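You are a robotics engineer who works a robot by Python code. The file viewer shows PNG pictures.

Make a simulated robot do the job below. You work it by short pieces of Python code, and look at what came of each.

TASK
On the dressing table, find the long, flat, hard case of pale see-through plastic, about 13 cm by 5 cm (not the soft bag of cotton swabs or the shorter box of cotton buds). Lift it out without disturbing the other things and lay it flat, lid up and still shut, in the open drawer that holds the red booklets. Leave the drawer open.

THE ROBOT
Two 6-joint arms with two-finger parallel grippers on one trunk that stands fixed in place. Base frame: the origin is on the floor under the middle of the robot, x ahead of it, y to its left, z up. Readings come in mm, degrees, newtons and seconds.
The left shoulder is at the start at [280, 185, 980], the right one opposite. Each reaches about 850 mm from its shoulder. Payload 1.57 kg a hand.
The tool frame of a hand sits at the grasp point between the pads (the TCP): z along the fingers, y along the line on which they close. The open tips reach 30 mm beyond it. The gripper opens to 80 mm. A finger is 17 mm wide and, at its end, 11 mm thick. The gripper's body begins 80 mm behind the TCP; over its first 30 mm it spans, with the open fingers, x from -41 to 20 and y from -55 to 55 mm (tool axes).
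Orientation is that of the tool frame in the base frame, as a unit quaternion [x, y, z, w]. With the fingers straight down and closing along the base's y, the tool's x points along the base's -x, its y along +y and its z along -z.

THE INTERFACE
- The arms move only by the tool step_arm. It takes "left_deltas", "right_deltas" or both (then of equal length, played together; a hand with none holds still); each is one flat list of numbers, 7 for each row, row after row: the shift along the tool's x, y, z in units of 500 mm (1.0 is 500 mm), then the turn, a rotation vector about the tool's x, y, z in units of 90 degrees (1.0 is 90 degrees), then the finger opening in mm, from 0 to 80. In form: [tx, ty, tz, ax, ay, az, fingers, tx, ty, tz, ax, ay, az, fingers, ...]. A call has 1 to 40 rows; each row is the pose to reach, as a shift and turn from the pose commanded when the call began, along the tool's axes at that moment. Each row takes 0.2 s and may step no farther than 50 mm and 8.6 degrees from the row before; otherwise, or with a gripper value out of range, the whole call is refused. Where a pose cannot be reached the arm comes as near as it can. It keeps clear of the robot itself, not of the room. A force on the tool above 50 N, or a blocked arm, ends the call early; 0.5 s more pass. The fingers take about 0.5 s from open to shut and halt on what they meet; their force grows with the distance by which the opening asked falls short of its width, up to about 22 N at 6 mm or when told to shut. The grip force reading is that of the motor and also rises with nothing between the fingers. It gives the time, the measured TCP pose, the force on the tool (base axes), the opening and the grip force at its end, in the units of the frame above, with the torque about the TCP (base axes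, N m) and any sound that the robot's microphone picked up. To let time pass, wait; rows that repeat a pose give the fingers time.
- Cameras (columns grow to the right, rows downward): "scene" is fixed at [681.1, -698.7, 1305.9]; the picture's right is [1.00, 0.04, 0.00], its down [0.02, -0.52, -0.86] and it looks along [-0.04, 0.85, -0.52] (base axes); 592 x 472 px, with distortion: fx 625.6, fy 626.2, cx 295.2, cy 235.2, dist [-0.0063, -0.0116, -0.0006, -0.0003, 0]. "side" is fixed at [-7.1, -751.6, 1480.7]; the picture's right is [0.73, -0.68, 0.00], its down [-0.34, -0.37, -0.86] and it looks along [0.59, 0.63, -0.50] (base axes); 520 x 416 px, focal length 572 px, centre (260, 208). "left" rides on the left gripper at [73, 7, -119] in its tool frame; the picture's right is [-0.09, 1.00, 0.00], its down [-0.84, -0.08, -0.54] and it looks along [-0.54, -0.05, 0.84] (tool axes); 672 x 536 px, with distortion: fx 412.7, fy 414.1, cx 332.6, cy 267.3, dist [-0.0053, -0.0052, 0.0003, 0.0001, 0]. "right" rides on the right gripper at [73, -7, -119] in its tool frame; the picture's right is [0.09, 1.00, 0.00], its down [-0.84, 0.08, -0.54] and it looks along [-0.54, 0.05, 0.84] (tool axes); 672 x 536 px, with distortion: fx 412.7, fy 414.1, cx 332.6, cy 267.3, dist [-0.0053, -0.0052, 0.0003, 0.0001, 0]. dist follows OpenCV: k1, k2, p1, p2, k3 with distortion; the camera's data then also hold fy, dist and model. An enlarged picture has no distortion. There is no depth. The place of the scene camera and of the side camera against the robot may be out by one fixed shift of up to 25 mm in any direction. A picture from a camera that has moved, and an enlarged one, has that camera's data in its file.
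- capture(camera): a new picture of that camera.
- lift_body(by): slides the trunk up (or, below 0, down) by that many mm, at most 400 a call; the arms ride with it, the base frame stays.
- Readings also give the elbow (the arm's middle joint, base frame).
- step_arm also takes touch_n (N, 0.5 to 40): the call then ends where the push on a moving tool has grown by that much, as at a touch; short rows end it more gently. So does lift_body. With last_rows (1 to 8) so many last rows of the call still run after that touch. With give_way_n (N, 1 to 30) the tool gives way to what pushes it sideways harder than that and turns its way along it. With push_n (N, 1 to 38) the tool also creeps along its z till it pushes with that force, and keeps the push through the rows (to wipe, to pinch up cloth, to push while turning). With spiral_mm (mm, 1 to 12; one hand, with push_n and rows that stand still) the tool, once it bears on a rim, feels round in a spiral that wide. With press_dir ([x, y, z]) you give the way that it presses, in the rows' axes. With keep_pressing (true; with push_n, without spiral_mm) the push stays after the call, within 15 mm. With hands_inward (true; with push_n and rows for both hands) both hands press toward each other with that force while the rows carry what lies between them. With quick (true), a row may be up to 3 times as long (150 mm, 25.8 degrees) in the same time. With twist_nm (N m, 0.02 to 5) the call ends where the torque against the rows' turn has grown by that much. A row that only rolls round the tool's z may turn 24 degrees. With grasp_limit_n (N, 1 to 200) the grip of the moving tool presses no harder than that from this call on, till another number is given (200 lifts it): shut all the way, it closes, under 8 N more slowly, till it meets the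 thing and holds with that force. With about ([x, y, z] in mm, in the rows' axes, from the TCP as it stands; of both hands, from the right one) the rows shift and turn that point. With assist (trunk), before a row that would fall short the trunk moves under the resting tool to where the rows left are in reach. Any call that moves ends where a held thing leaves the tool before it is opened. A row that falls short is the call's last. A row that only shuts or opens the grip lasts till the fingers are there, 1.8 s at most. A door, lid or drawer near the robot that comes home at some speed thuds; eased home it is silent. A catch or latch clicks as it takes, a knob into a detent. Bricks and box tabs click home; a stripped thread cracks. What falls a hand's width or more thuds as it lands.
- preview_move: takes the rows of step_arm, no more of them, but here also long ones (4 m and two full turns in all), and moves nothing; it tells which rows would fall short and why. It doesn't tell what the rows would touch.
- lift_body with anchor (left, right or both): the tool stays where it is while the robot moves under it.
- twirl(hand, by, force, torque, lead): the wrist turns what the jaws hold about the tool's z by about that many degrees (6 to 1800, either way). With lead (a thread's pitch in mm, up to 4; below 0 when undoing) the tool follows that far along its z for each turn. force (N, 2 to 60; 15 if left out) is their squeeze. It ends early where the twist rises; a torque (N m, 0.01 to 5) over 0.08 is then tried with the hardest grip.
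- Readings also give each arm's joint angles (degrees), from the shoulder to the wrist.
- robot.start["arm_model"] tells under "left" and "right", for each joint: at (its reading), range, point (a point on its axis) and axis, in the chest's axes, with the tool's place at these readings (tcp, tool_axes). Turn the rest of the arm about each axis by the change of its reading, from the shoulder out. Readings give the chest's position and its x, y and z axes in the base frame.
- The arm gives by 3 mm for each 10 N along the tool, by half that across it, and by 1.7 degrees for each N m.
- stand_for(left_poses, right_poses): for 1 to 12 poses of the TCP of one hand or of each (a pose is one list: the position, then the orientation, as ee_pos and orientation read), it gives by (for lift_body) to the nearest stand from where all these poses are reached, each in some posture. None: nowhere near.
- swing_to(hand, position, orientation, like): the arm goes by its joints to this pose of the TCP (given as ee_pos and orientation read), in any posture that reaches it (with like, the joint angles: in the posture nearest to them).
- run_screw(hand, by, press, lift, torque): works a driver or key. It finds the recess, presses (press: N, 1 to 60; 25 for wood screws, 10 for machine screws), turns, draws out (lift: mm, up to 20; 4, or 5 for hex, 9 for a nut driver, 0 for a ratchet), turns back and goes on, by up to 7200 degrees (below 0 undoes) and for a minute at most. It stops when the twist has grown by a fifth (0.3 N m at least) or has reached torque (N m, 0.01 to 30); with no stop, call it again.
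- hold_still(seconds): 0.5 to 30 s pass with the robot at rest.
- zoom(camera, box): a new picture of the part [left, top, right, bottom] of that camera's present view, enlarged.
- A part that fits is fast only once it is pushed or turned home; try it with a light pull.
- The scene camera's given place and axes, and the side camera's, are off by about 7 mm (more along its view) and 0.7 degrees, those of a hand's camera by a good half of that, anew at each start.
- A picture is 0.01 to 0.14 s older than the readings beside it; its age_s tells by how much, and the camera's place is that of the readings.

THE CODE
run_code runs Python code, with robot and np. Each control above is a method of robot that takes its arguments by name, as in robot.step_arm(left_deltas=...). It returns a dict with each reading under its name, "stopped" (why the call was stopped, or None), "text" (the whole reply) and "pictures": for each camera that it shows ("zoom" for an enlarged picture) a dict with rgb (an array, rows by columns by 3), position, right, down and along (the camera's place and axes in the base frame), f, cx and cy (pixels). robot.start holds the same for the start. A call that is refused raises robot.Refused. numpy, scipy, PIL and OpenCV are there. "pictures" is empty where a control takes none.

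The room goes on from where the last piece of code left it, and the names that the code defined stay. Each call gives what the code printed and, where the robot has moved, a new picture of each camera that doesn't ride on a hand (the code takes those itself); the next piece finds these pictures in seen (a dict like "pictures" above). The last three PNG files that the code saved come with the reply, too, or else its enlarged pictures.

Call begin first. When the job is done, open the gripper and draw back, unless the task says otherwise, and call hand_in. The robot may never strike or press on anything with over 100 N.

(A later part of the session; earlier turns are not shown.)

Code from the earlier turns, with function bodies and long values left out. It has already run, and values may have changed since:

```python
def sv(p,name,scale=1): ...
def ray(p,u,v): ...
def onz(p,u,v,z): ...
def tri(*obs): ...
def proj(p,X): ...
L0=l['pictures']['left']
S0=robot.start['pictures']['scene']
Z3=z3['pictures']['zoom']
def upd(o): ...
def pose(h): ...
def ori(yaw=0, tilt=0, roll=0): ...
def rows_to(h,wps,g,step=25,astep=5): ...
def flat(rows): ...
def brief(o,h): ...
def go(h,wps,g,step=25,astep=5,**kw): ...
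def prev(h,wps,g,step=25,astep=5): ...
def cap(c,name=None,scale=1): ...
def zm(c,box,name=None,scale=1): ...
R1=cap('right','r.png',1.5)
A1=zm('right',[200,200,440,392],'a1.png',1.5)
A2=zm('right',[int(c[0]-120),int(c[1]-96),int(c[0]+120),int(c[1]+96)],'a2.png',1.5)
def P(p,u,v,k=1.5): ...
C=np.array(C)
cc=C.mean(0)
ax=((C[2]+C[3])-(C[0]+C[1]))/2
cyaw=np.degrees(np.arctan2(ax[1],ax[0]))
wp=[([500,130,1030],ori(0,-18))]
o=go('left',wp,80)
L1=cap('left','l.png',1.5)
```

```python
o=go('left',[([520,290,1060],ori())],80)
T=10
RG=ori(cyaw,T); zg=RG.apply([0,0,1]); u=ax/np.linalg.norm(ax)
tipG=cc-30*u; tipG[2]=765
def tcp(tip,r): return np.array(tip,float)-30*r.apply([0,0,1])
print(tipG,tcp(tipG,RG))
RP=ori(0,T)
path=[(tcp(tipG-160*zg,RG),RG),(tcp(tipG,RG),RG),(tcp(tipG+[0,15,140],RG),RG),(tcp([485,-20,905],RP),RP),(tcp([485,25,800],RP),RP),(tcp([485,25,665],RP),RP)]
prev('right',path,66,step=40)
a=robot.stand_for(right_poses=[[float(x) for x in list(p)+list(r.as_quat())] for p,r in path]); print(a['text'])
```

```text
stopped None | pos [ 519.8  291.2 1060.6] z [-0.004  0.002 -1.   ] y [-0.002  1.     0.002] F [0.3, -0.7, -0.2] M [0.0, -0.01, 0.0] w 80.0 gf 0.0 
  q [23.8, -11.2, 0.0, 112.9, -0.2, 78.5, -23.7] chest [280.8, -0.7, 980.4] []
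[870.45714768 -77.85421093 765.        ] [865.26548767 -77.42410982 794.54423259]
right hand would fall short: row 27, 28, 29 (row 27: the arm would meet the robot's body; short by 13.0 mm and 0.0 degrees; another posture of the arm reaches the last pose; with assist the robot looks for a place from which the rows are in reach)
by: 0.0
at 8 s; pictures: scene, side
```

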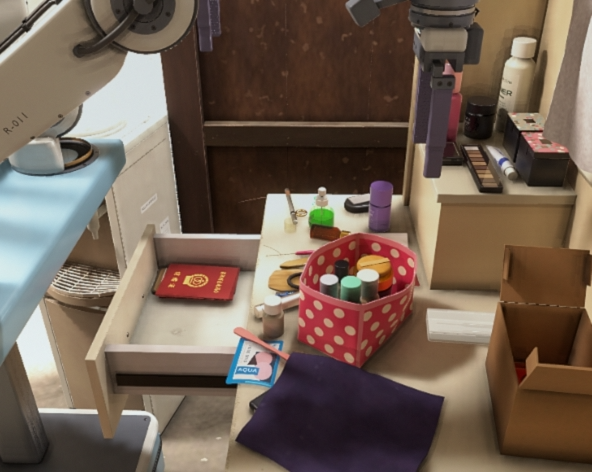

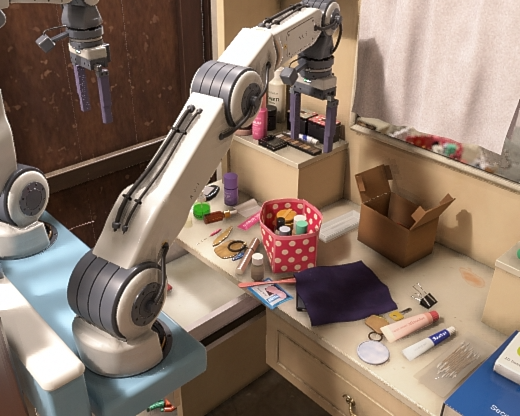

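```python
for yw,tp in ((90,[510,-4]),(-90,[510,56]),(45,[490,5]),(-45,[490,45]),(0,[495,25]),(30,[488,10])):
    RP=ori(yw,T); print(yw)
    path=[(tcp([600,-40,905],RG),RG),(tcp([540,tp[1],905],RP),RP),(tcp(tp+[800],RP),RP),(tcp(tp+[660],RP),RP)]
    prev('right',path,66,step=40,astep=8)
```

```text
90
right hand would fall short: row 25 (row 25: joint 6 at its end (1 is at the shoulder); short by 13.0 mm and 1.0 degrees; another posture of the arm reaches the last pose; with assist the robot looks for a place from which the rows are in reach)
-90
every row is in reach
45
right hand would fall short: row 17, 18, 19, 20 (row 17: joint 3 at its end (1 is at the shoulder); short by 12.0 mm and 0.0 degrees; another posture of the arm reaches the last pose; with assist the robot looks for a place from which the rows are in reach)
-45
every row is in reach
0
right hand would fall short: row 16 (row 16: joint 6 at its end (1 is at the shoulder); short by 12.0 mm and 0.0 degrees; another posture of the arm reaches the last pose; with assist the robot looks for a place from which the rows are in reach)
30
right hand would fall short: row 16, 17, 18 (row 16: joint 3 at its end (1 is at the shoulder); short by 23.0 mm and 0.0 degrees; another posture of the arm reaches the last pose; with assist the robot looks for a place from which the rows are in reach)
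at 8 s; pictures: scene, side
```

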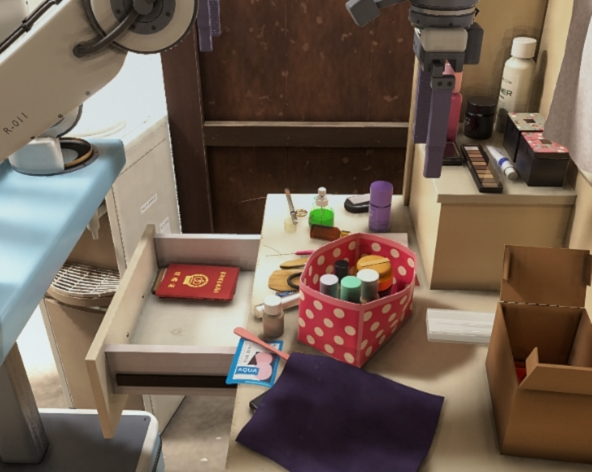

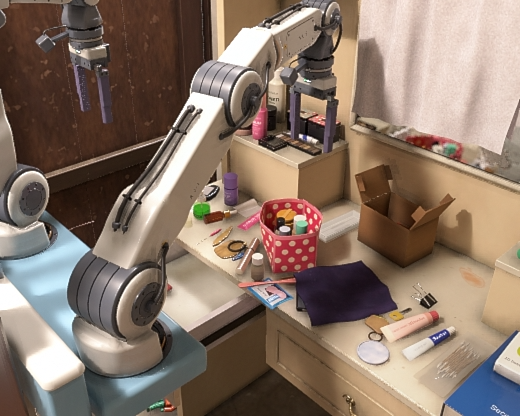

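```python
o=go('right',[(tcp(tipG-160*zg,RG),RG)],66,step=15,astep=3)
o=upd(robot.hold_still(seconds=0.5)); brief(o,'right'); print(tcp(tipG-160*zg,RG))
R3=cap('right','r.png',1.5)
c=proj(R3,cc);print(c)
A3=zm('right',[int(c[0]-150),max(0,int(c[1]-130)),int(c[0]+150),max(0,int(c[1]-130))+240],'a3.png',1.5)
print([ (proj(A3,q)*1.5).round() for q in C])
```

```text
stopped None | pos [838.9 -72.7 949.6] z [ 0.171 -0.013 -0.985] y [0.082 0.997 0.001] F [0.0, 0.2, 0.2] M [-0.02, 0.0, -0.01] w 65.9 gf 0.1 
  q [-12.5, 40.6, 0.0, 63.0, -3.1, 66.9, 18.2] chest [280.8, -0.7, 980.4] []
stopped None | pos [838.9 -72.6 949.4] z [ 0.171 -0.013 -0.985] y [0.08  0.997 0.001] F [-0.4, 0.4, 0.3] M [-0.01, 0.02, -0.04] w 65.9 gf 0.0 
  q [-12.5, 40.6, 0.0, 63.1, -3.1, 66.8, 18.2] chest [280.8, -0.7, 980.4] []
[837.57663428 -75.13023721 952.11347307]
[325.42676611 168.84565622]
[array([413., 110.]), array([654., 130.]), array([572., 684.]), array([396., 671.])]
at 10 s; pictures: scene, side, r.png, a3.png
```

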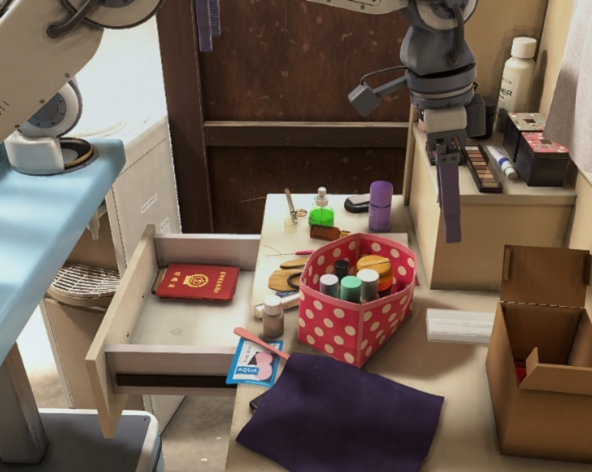

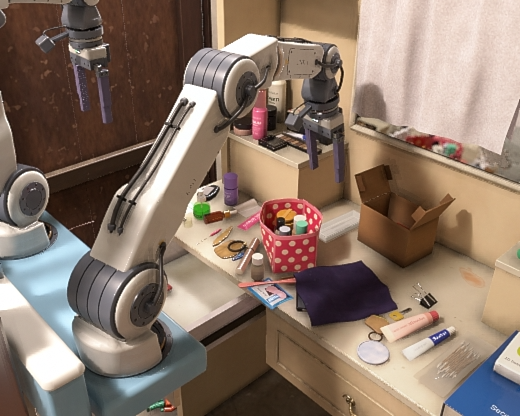

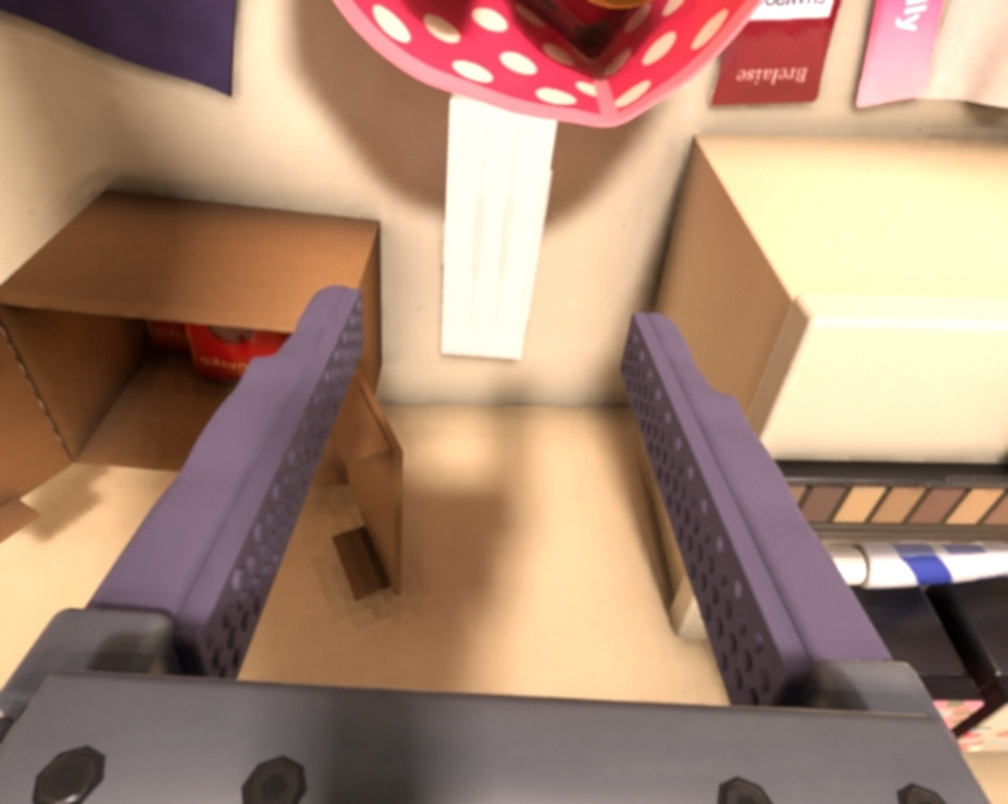

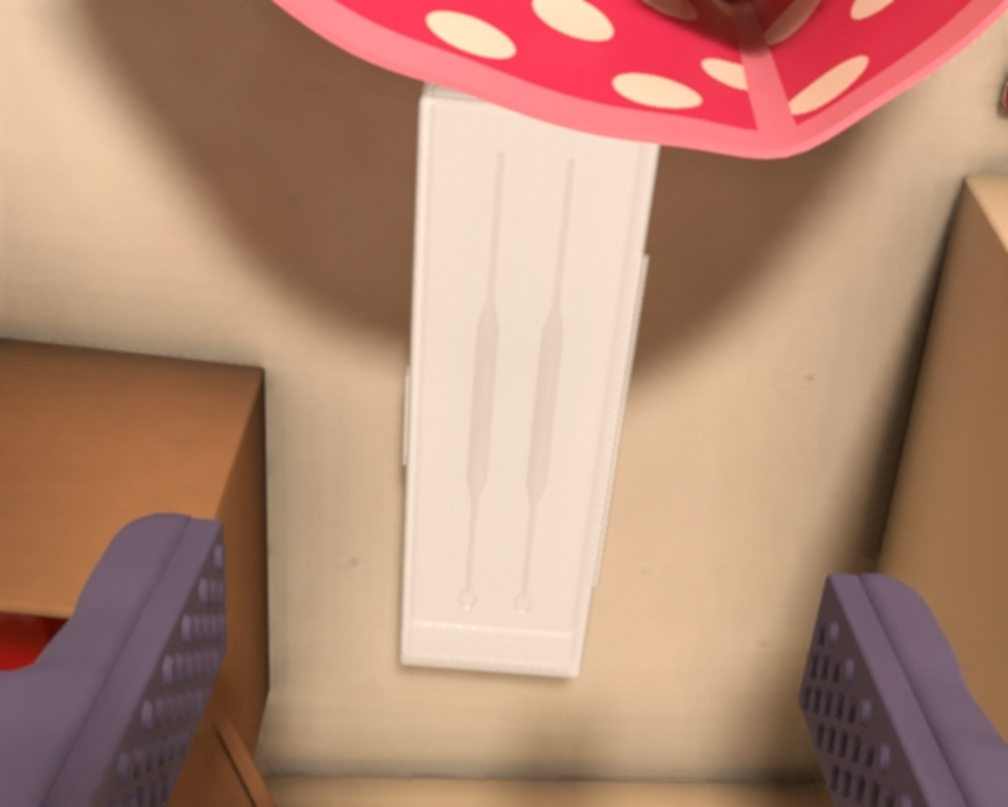

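```python
print('far -y',tri(P(A1,346,493),P(A2,245,635),P(A3,401,664),(Z3,205,443)))
print('far +y',tri(P(A1,503,514),P(A2,427,660),P(A3,578,678),(Z3,327,457)))
print('near -y',tri(P(A2,301,76),P(A3,421,97)))
print([onz(*P(A3,*q),779.3).round(1) for q in [(421,97),(658,150),(578,678),(401,664)]])
print('flap',tri(P(A1,292,679),P(A2,141,729),P(R3,403,456)))
# fingertips as the camera sees them vs. kinematics
p_,r_=pose('right')
for sy in (-1,1):
    print([ (proj(R3,p_+r_.apply([sx,sy*33,30]))*1.5).round() for sx in (8.5,-8.5)])
o=go('right',[(tcp(tipG-45*zg+[0,0.5,0],RG),RG)],66,step=12,astep=3,touch_n=4)
R4=cap('right','r.png',1.5)
G1=zm('scene',[340,150,560,360],'g1.png',1.5)
G2=zm('side',[260,110,420,270],'g2.png',1.5)
```

```text
far -y (array([ 966. , -108.2,  779. ]), [1.0, 0.7, 1.6, 0.2])
far +y (array([970. , -63.3, 778.4]), [1.1, 0.3, 1.7, 0.3])
near -y (array([ 839.7, -100.1,  744.6]), [1.2, 1.2])
[array([828.7, -96. , 779.3]), array([837.6, -51. , 779.3]), array([967.7, -62.1, 779.3]), array([ 964. , -107.1,  779.3])]
flap (array([ 902.7, -106.9,  912.5]), [0.9, 0.4, 1.1])
[array([376., 291.]), array([377., 349.])]
[array([628., 312.]), array([616., 368.])]
stopped None | pos [857.  -75.5 838.6] z [ 0.171 -0.013 -0.985] y [0.08  0.997 0.001] F [-0.1, 0.1, -0.6] M [-0.03, -0.02, -0.01] w 65.9 gf 0.1 
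  q [-11.7, 50.1, 0.0, 67.3, -3.4, 53.1, 18.3] chest [280.8, -0.7, 980.4] []
at 15 s; pictures: scene, side, r.png, g1.png, g2.png
```

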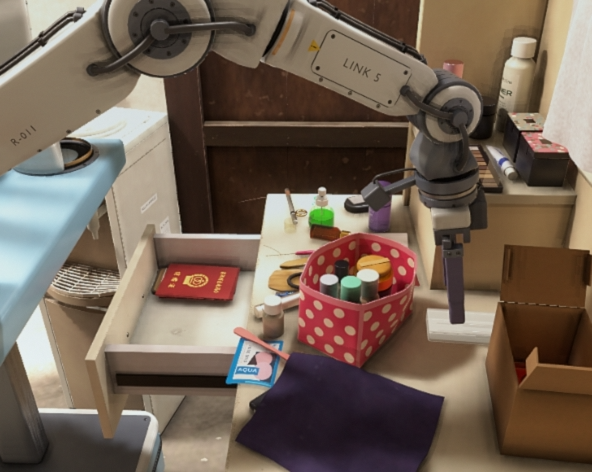

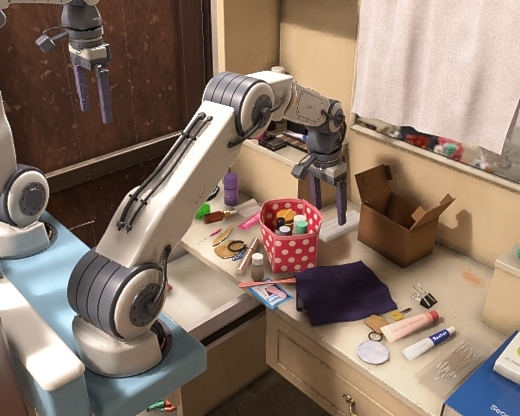

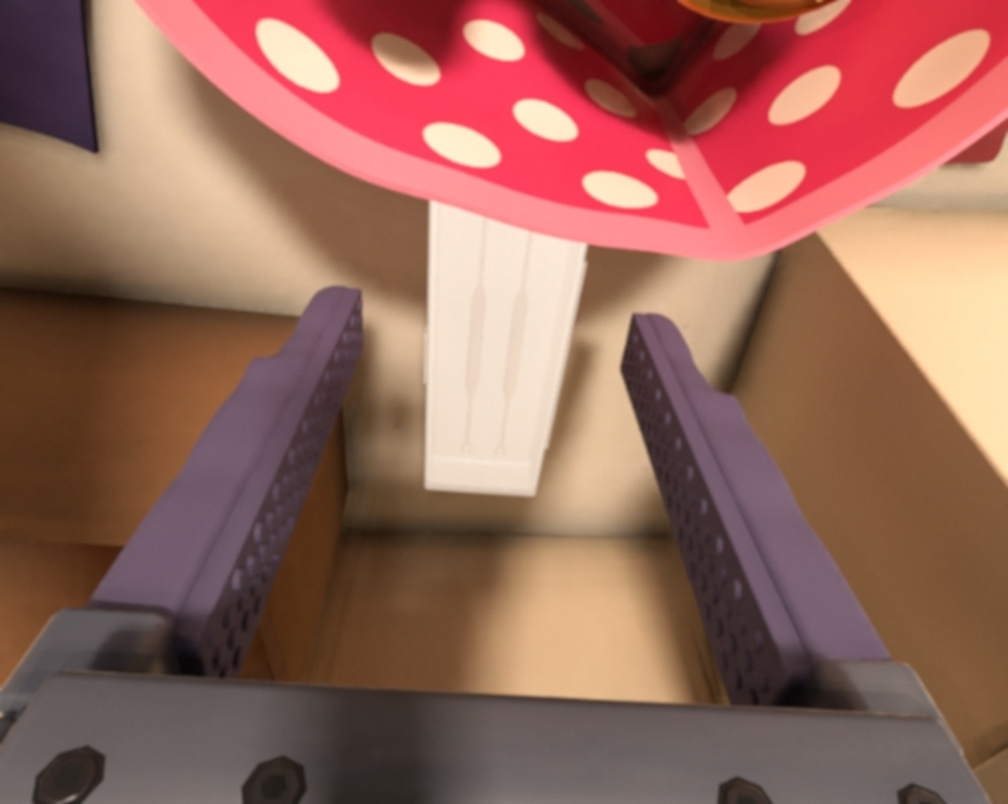

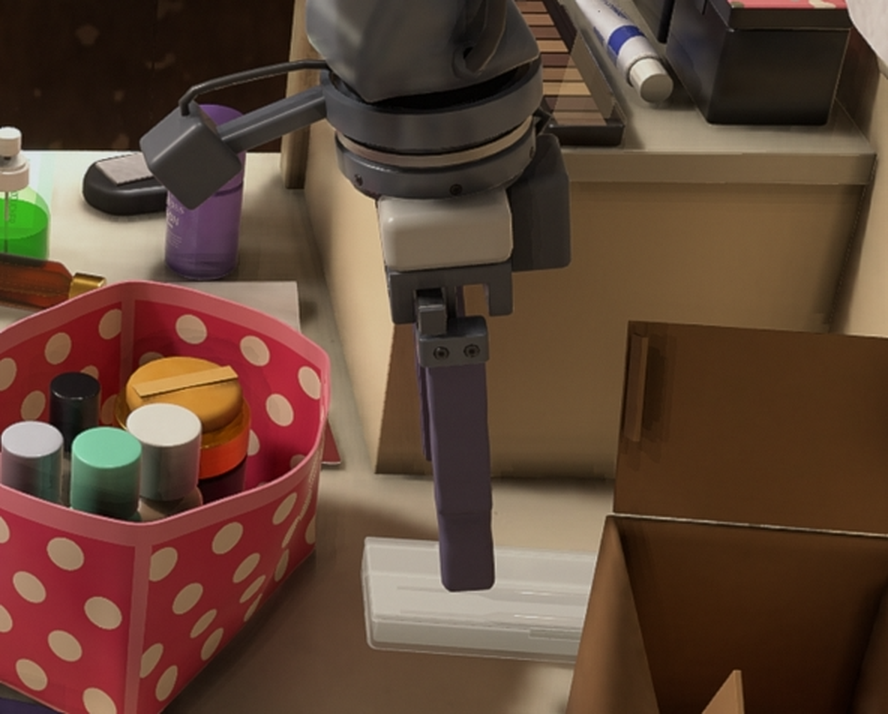

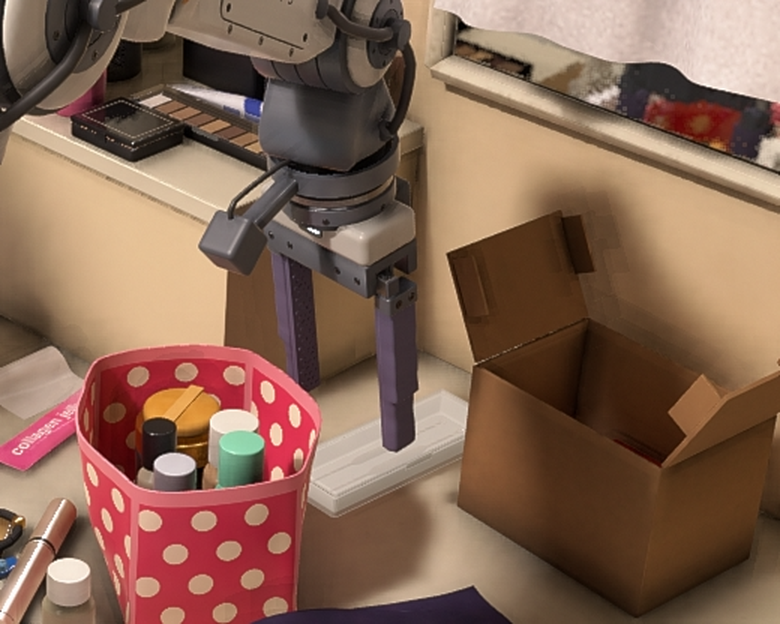

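```python
E=[onz(*P(R4,*q),779) for q in [(430,203),(586,245),(536,496),(425,489)]]
print(np.round(E,1))
print('far -y',tri(P(A2,245,635),P(A3,401,664),P(R4,425,489)),'far +y',tri(P(A2,427,660),P(A3,578,678),P(R4,536,496)))
print('pouch rim',tri(P(A2,596,123),P(A3,777,158),P(R4,733,260)))
tipG2=tipG+[1,2,0]
o=go('right',[(tcp(tipG2-12*zg,RG),RG)],66,step=6,touch_n=3)
if o['stopped'] is None:
    o=go('right',[(tcp(tipG2+[0,0,-8],RG),RG)],66,step=1.5,touch_n=2.5)
p_,r_=pose('right'); print('tip',p_+r_.apply([0,0,30]))
R5=cap('right','r.png',1.5)
G1=zm('scene',[380,210,530,360],'g1.png',1.5)
G2=zm('side',[290,150,390,250],'g2.png',1.5)
```

```text
[[ 842.3  -96.9  779. ]
 [ 854.6  -51.7  779. ]
 [ 971.8  -60.8  779. ]
 [ 968.5 -107.6  779. ]]
far -y (array([ 963.4, -107.2,  782.5]), [1.2, 1.5, 0.6]) far +y (array([965.7, -62.3, 783.6]), [1.5, 1.2, 1.1])
pouch rim (array([812.2, -41.4, 860.9]), [1.4, 1.2, 0.3])
stopped None | pos [864.  -77.1 806.4] z [ 0.179 -0.016 -0.984] y [0.09  0.996 0.   ] F [-0.3, -0.1, 0.7] M [-0.01, -0.04, 0.0] w 65.9 gf 0.0 
  q [-11.6, 53.7, 0.0, 66.9, -3.8, 49.4, 19.0] chest [280.8, -0.7, 980.4] []
stopped stopped in row 14 (right hand): the force on the tool changed by as much as was asked; the commanded pose now lies on the row's line, as far along as the tool got | pos [866.1 -73.6 790.3] z [ 0.173 -0.015 -0.985] y [ 0.082  0.997 -0.001] F [-0.8, 0.0, 0.9] M [-0.03, -0.03, -0.02] w 65.9 gf 0.1 
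  q [-11.7, 55.9, 0.0, 65.5, -3.7, 49.1, 18.6] chest [280.8, -0.7, 980.4] []
tip [871.28773811 -74.05314128 760.75542289]
at 20 s; pictures: scene, side, r.png, g1.png, g2.png
```

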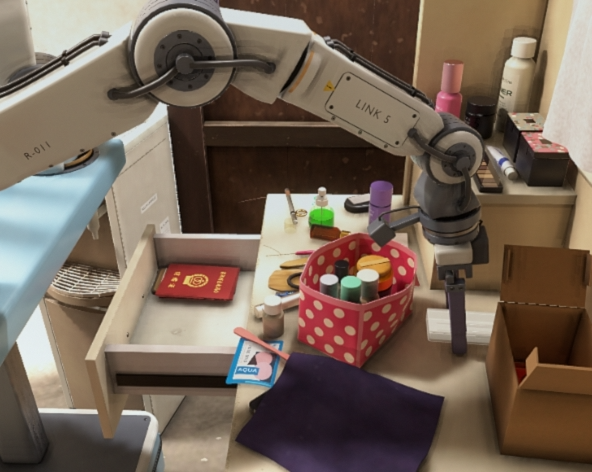

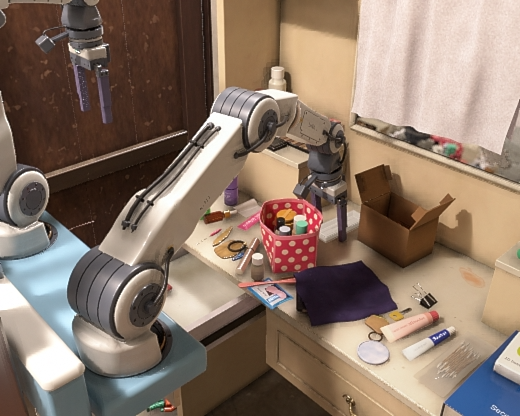

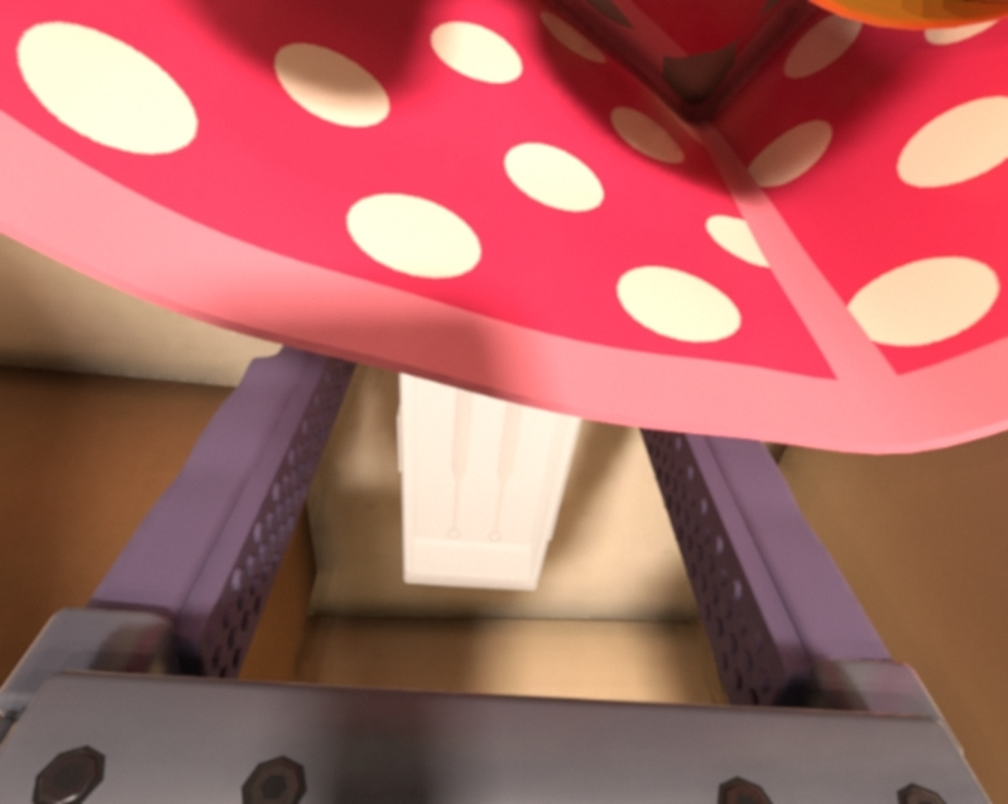

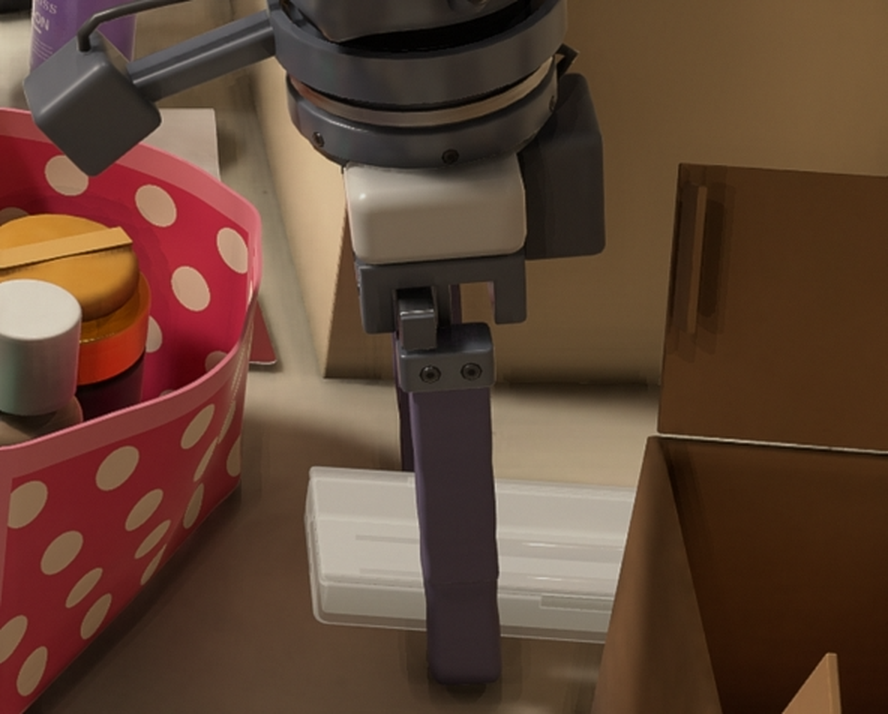

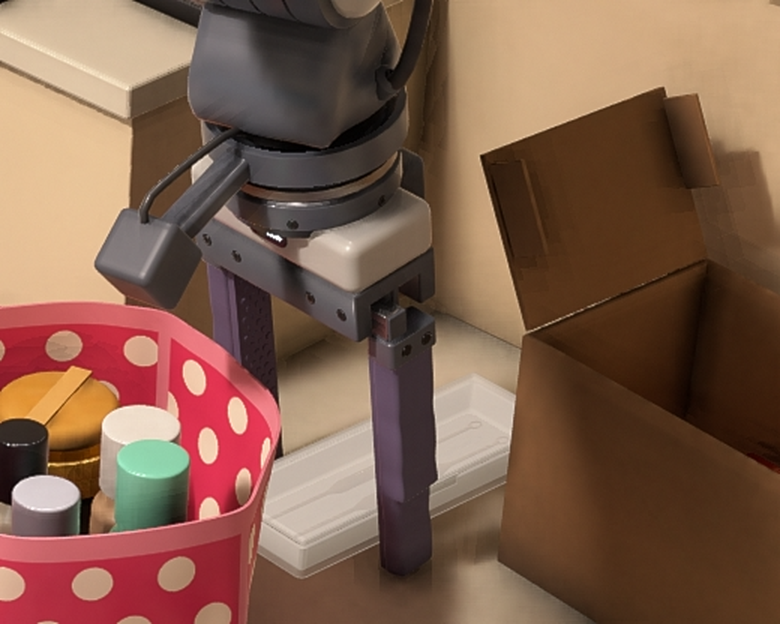

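```python
p_,r_=pose('right')
o=go('right',[(p_+[0,-2,2.5],r_)],66,step=1.5)
def fing(h,gs,**kw):
    o=upd(robot.step_arm(**{h+'_deltas':flat([[0]*6+[g] for g in gs])},**kw)); brief(o,h); return o
o=fing('right',[58,54,54])
R5=cap('right','r0.png',1.5)
o=fing('right',[0,0,0],grasp_limit_n=14)
R6=cap('right','r.png',1.5)
G1=zm('scene',[400,250,510,360],'g1.png',1.5)
```

```text
stopped None | pos [866.  -76.3 792.9] z [ 0.173 -0.013 -0.985] y [0.082 0.997 0.001] F [-0.5, -0.5, 0.7] M [0.0, 0.01, 0.01] w 65.9 gf 0.0 
  q [-11.5, 55.7, 0.0, 65.7, -3.5, 49.2, 18.3] chest [280.8, -0.7, 980.4] []
stopped None | pos [866.1 -75.9 793.4] z [ 0.173 -0.013 -0.985] y [0.082 0.997 0.001] F [0.9, 0.0, 0.0] M [0.01, 0.0, 0.03] w 54.1 gf 0.0 
  q [-11.5, 55.7, 0.0, 65.6, -3.5, 49.3, 18.3] chest [280.8, -0.7, 980.4] []
stopped None | pos [866.2 -75.9 793.3] z [ 0.173 -0.013 -0.985] y [0.082 0.997 0.001] F [-0.2, 0.2, 0.6] M [-0.02, -0.01, 0.03] w 45.6 gf 13.1 
  q [-11.5, 55.7, 0.0, 65.6, -3.5, 49.3, 18.3] chest [280.8, -0.7, 980.4] []
at 23 s; pictures: scene, side, r0.png, r.png, g1.png
```

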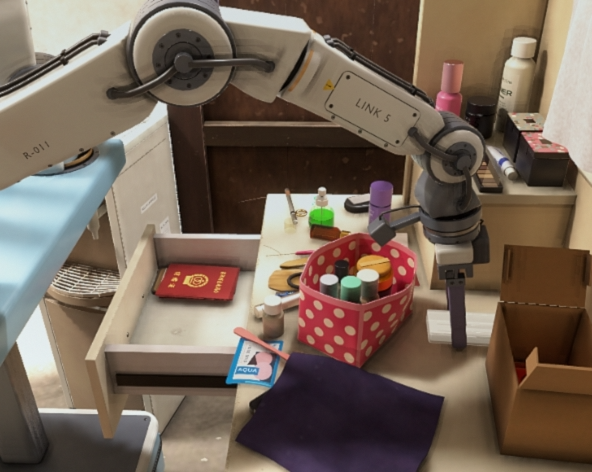

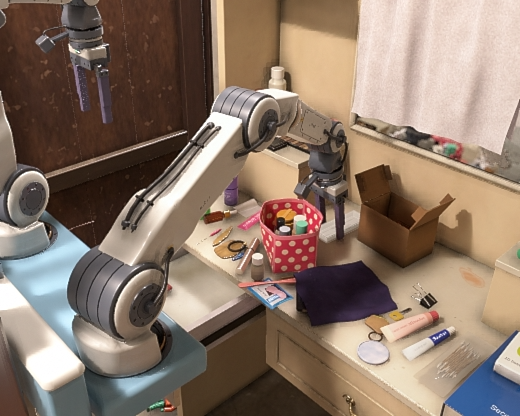

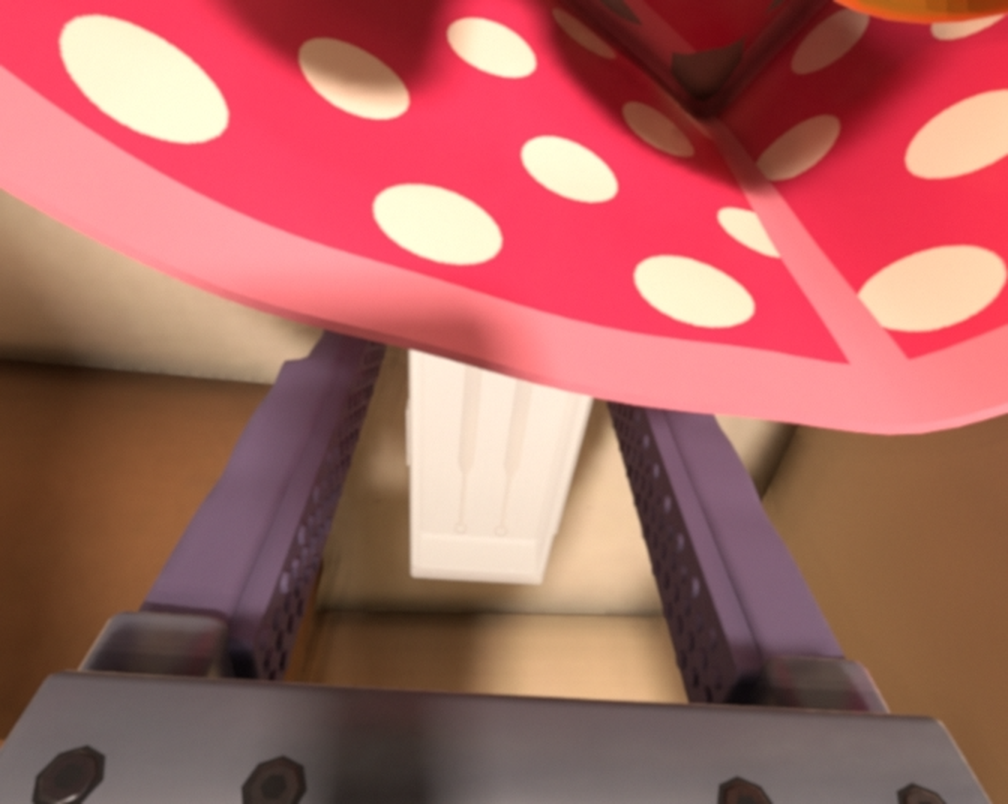

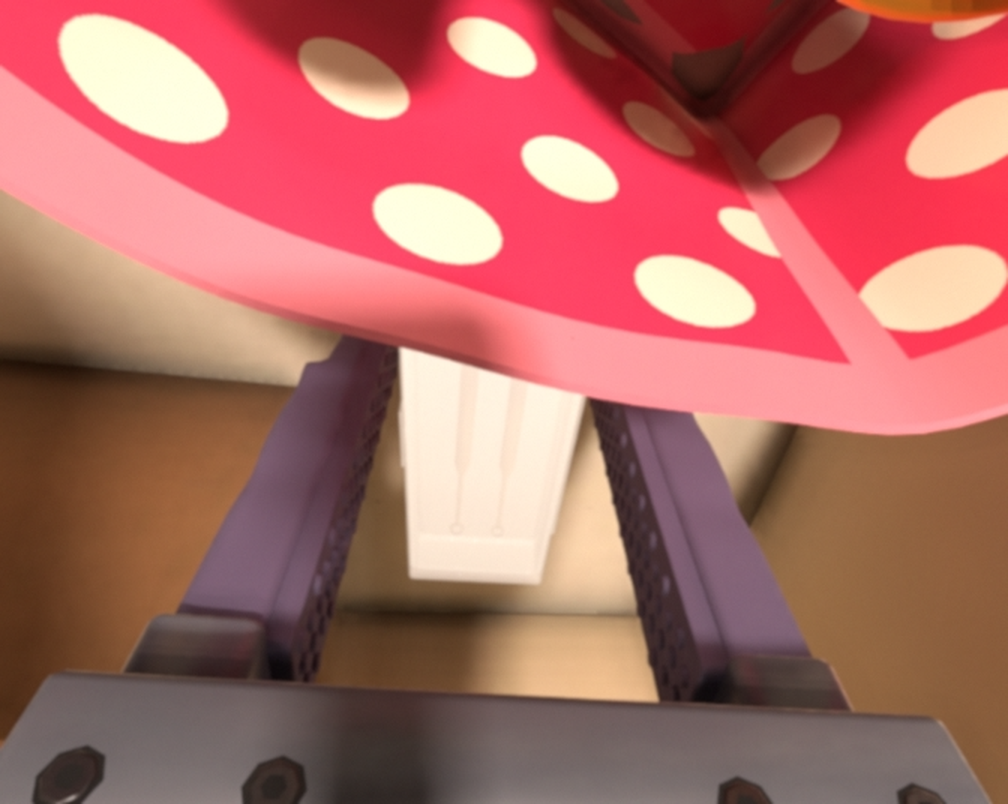

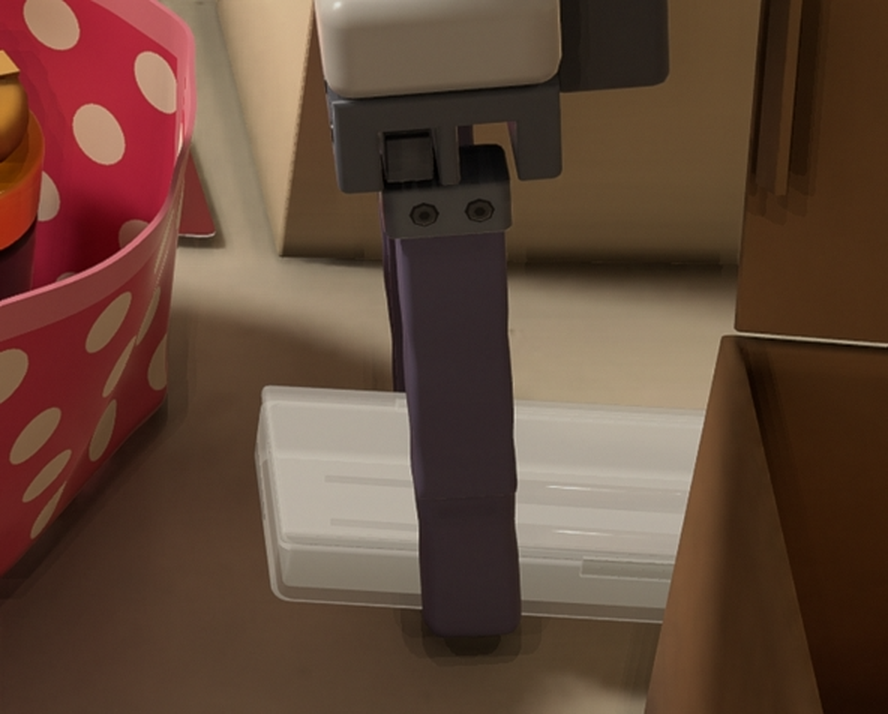

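```python
pG,rG=pose('right')
o=go('right',[(pG+[0,0,12],rG),(pG+[2,14,28],rG)],0,step=4,touch_n=5)
R7=cap('right','r.png',1.5)
G1=zm('scene',[400,230,510,340],'g1.png',1.5)
G2=zm('side',[290,150,390,250],'g2.png',1.5)
```

```text
stopped stopped in row 9 (right hand): the held thing left the tool; the commanded pose is now the measured one | pos [868.2 -63.9 820.6] z [ 0.173 -0.015 -0.985] y [ 0.082  0.997 -0.001] F [0.1, 0.1, 0.2] M [0.0, 0.01, 0.01] w 10.6 gf 0.2 
  q [-12.8, 54.3, 0.0, 62.6, -3.6, 53.7, 19.4] chest [280.8, -0.7, 980.4] []
at 26 s; pictures: scene, side, r.png, g1.png, g2.png
```

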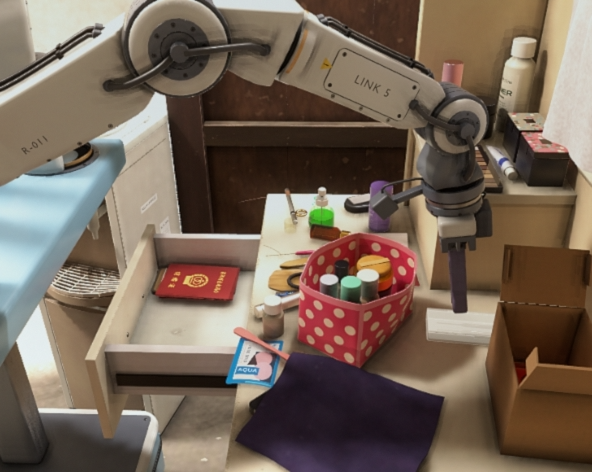

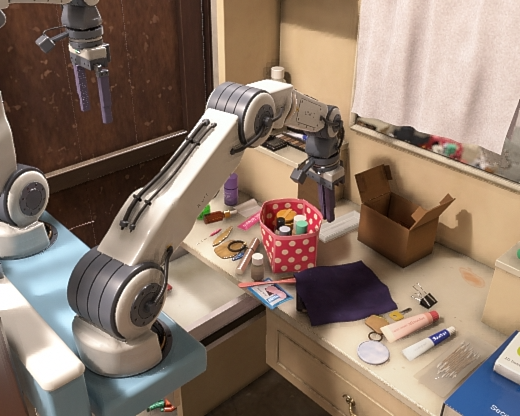

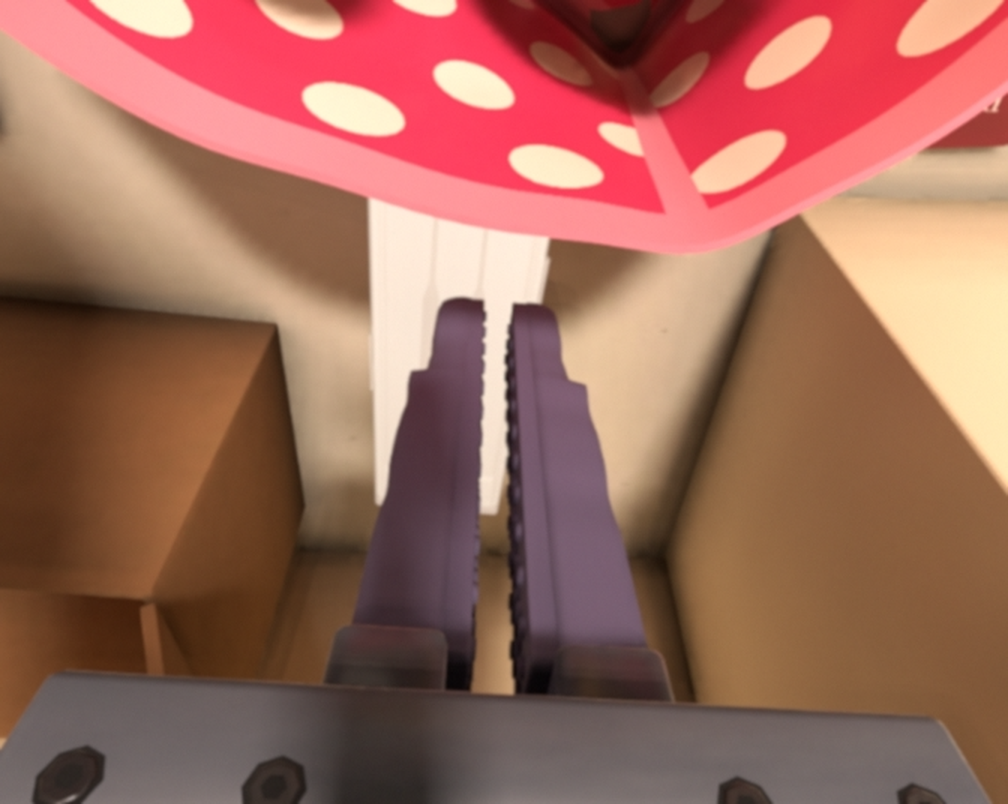

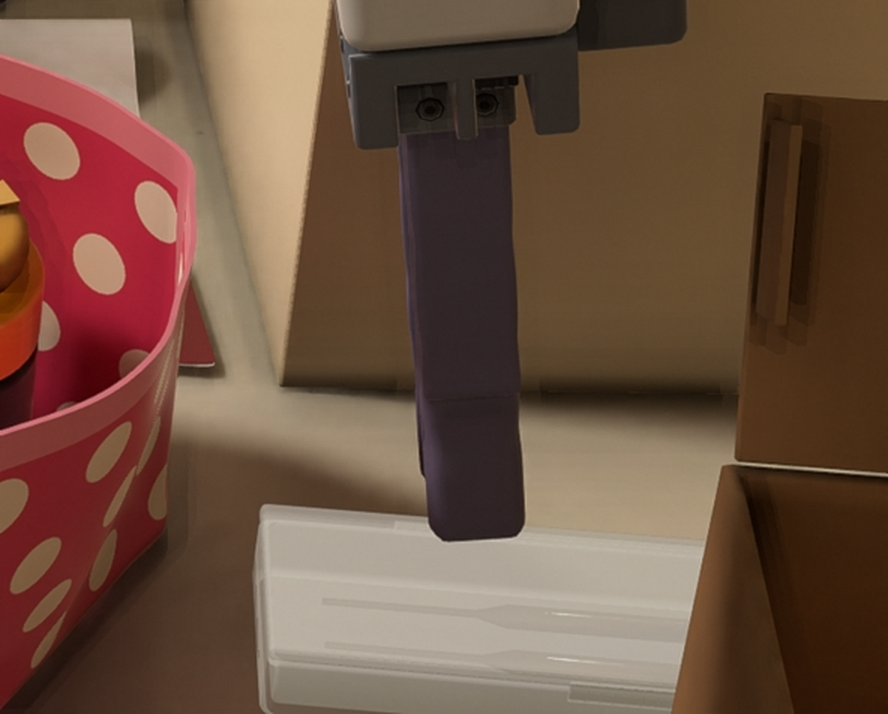

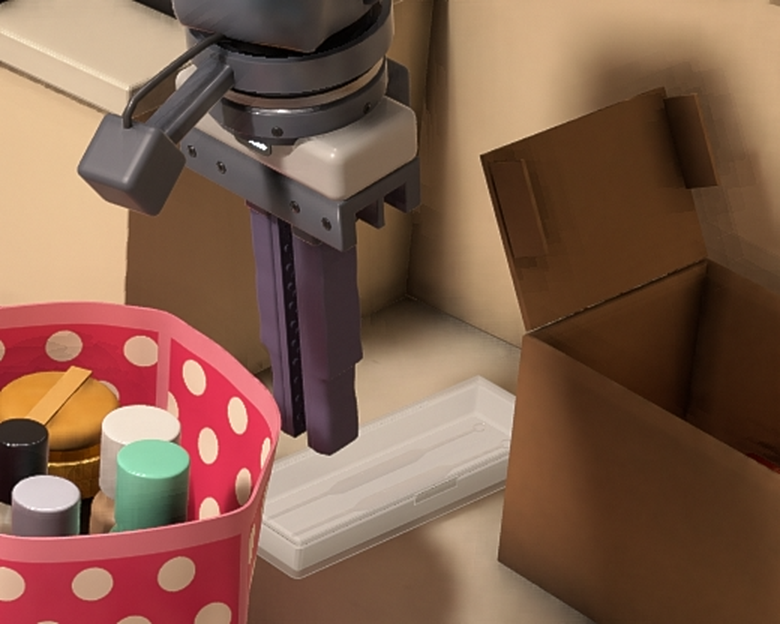

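```python
p_,r_=pose('right')
o=go('right',[(p_+[-4,-8,25],r_)],10,step=8)
o=fing('right',[62,62,62])
R8=cap('right')
A8=zm('right',[250,130,420,340],'a.png',1.5)
G1=zm('scene',[415,295,505,365],'g1.png',1.5)
G2=zm('side',[312,198,372,246],'g2.png',1.5)
```

```text
stopped None | pos [865.6 -70.6 845.3] z [ 0.173 -0.015 -0.985] y [ 0.082  0.997 -0.001] F [-0.4, 0.1, 0.0] M [0.0, -0.01, 0.04] w 10.5 gf 0.1 
  q [-12.1, 51.5, 0.0, 63.1, -3.4, 56.0, 18.4] chest [280.8, -0.7, 980.4] []
stopped None | pos [865.7 -70.7 845.3] z [ 0.173 -0.015 -0.985] y [ 0.082  0.997 -0.001] F [0.4, 0.4, -0.6] M [0.0, -0.02, 0.01] w 61.7 gf 0.0 
  q [-12.1, 51.5, 0.0, 63.0, -3.4, 56.0, 18.4] chest [280.8, -0.7, 980.4] []
at 29 s; pictures: scene, side, a.png, g1.png, g2.png
```

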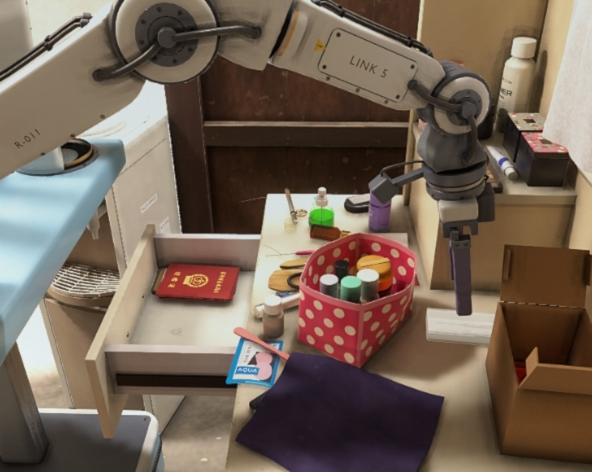

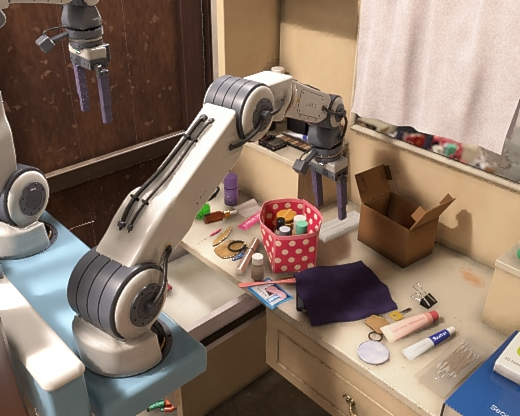

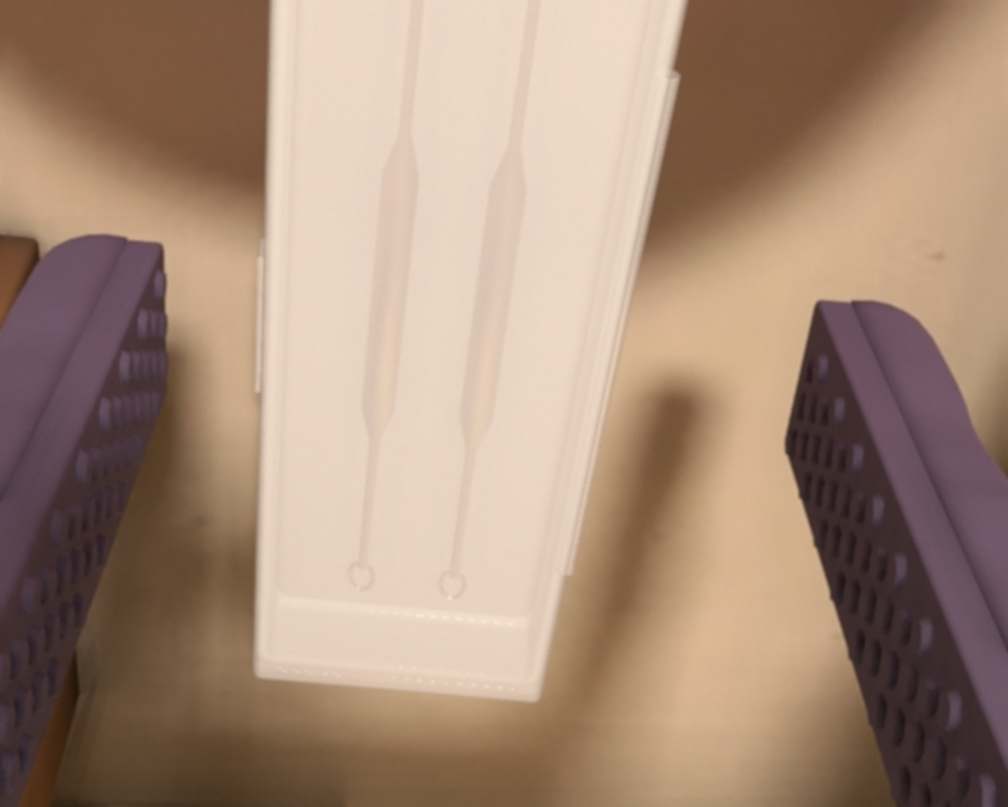

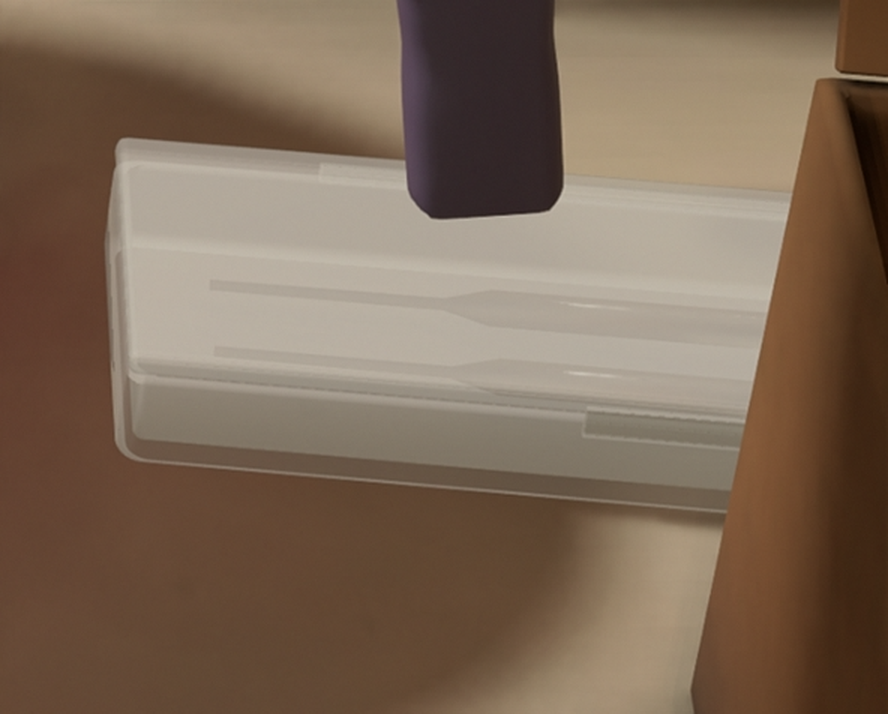

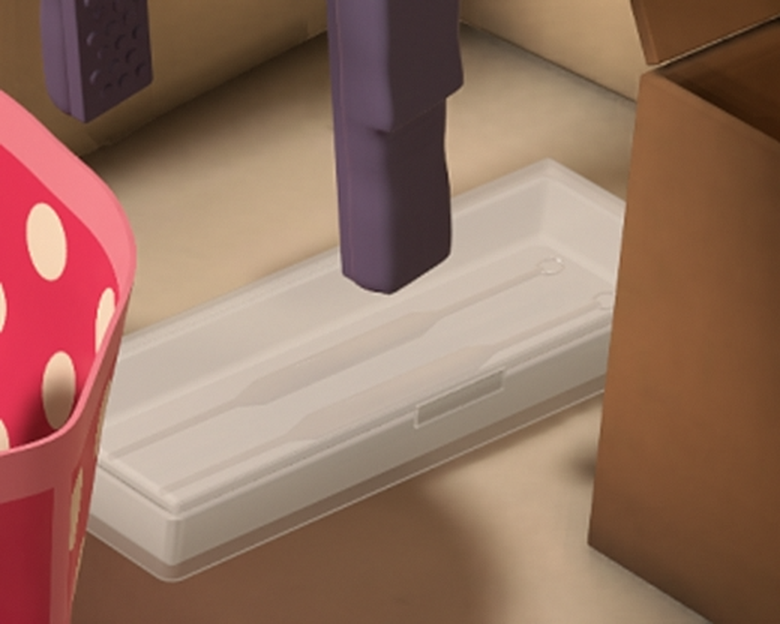

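```python
E=np.array([onz(*P(A8,*q),778) for q in [(271,2),(686,2),(540,701),(254,678)]])
print(np.round(E,1))
e1=E[3]-E[0]; e2=E[2]-E[1]; d=e1/np.linalg.norm(e1)+e2/np.linalg.norm(e2); d/=np.linalg.norm(d)
cyaw2=np.degrees(np.arctan2(d[1],d[0])); far=(E[2]+E[3])/2
lat=[onz(*P(A8,*q),773) for q in [(261,240),(257,392)]]; hin=[onz(*P(A8,*q),775) for q in [(680,74),(572,575)]]
print('yaw',cyaw2,'far',far,'latch',np.round(lat,1),'hinge',np.round(hin,1))
c2=far-67*d; print(c2)
T=15
RG2=ori(cyaw2,T); zg2=RG2.apply([0,0,1])
tip2=c2-3*d+[0,0.5,0]; tip2[2]=763
print(tip2)
o=go('right',[(tcp(tip2-50*zg2,RG2),RG2)],62,step=5,astep=1.5,touch_n=4)
o=go('right',[(tcp(tip2-24*zg2,RG2),RG2)],62,step=5,astep=1.5,touch_n=4)
R9=cap('right','r.png',1.5)
G1=zm('scene',[370,190,550,360],'g1.png',1.5)
G2=zm('side',[285,145,395,250],'g2.png',1.5)
```

```text
[[ 850.8  -97.9  778. ]
 [ 850.1  -51.1  778. ]
 [ 969.4  -64.1  778. ]
 [ 965.  -110.5  778. ]]
yaw -6.263986044683405 far [967.20259034 -87.29038487 778.        ] latch [[ 885.5 -102.8  773. ]
 [ 910.5 -105.6  773. ]] hinge [[860.3 -50.6 775. ]
 [943.4 -59.9 775. ]]
[900.60259817 -79.98004681 778.        ]
[897.62050897 -79.15271824 763.        ]
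stopped None | pos [876.1 -76.2 841.3] z [ 0.259 -0.026 -0.966] y [0.108 0.994 0.002] F [0.2, 0.3, 0.6] M [0.01, 0.0, -0.01] w 61.7 gf 0.2 
  q [-11.9, 50.2, 0.0, 67.4, -6.0, 48.2, 21.5] chest [280.8, -0.7, 980.4] []
stopped None | pos [883.3 -79.8 815. ] z [ 0.259 -0.028 -0.966] y [0.109 0.994 0.   ] F [-0.5, 0.6, 0.2] M [-0.02, -0.02, -0.01] w 61.7 gf 0.0 
  q [-11.6, 53.7, 0.0, 65.9, -6.1, 46.2, 21.4] chest [280.8, -0.7, 980.4] []
at 32 s; pictures: scene, side, r.png, g1.png, g2.png
```

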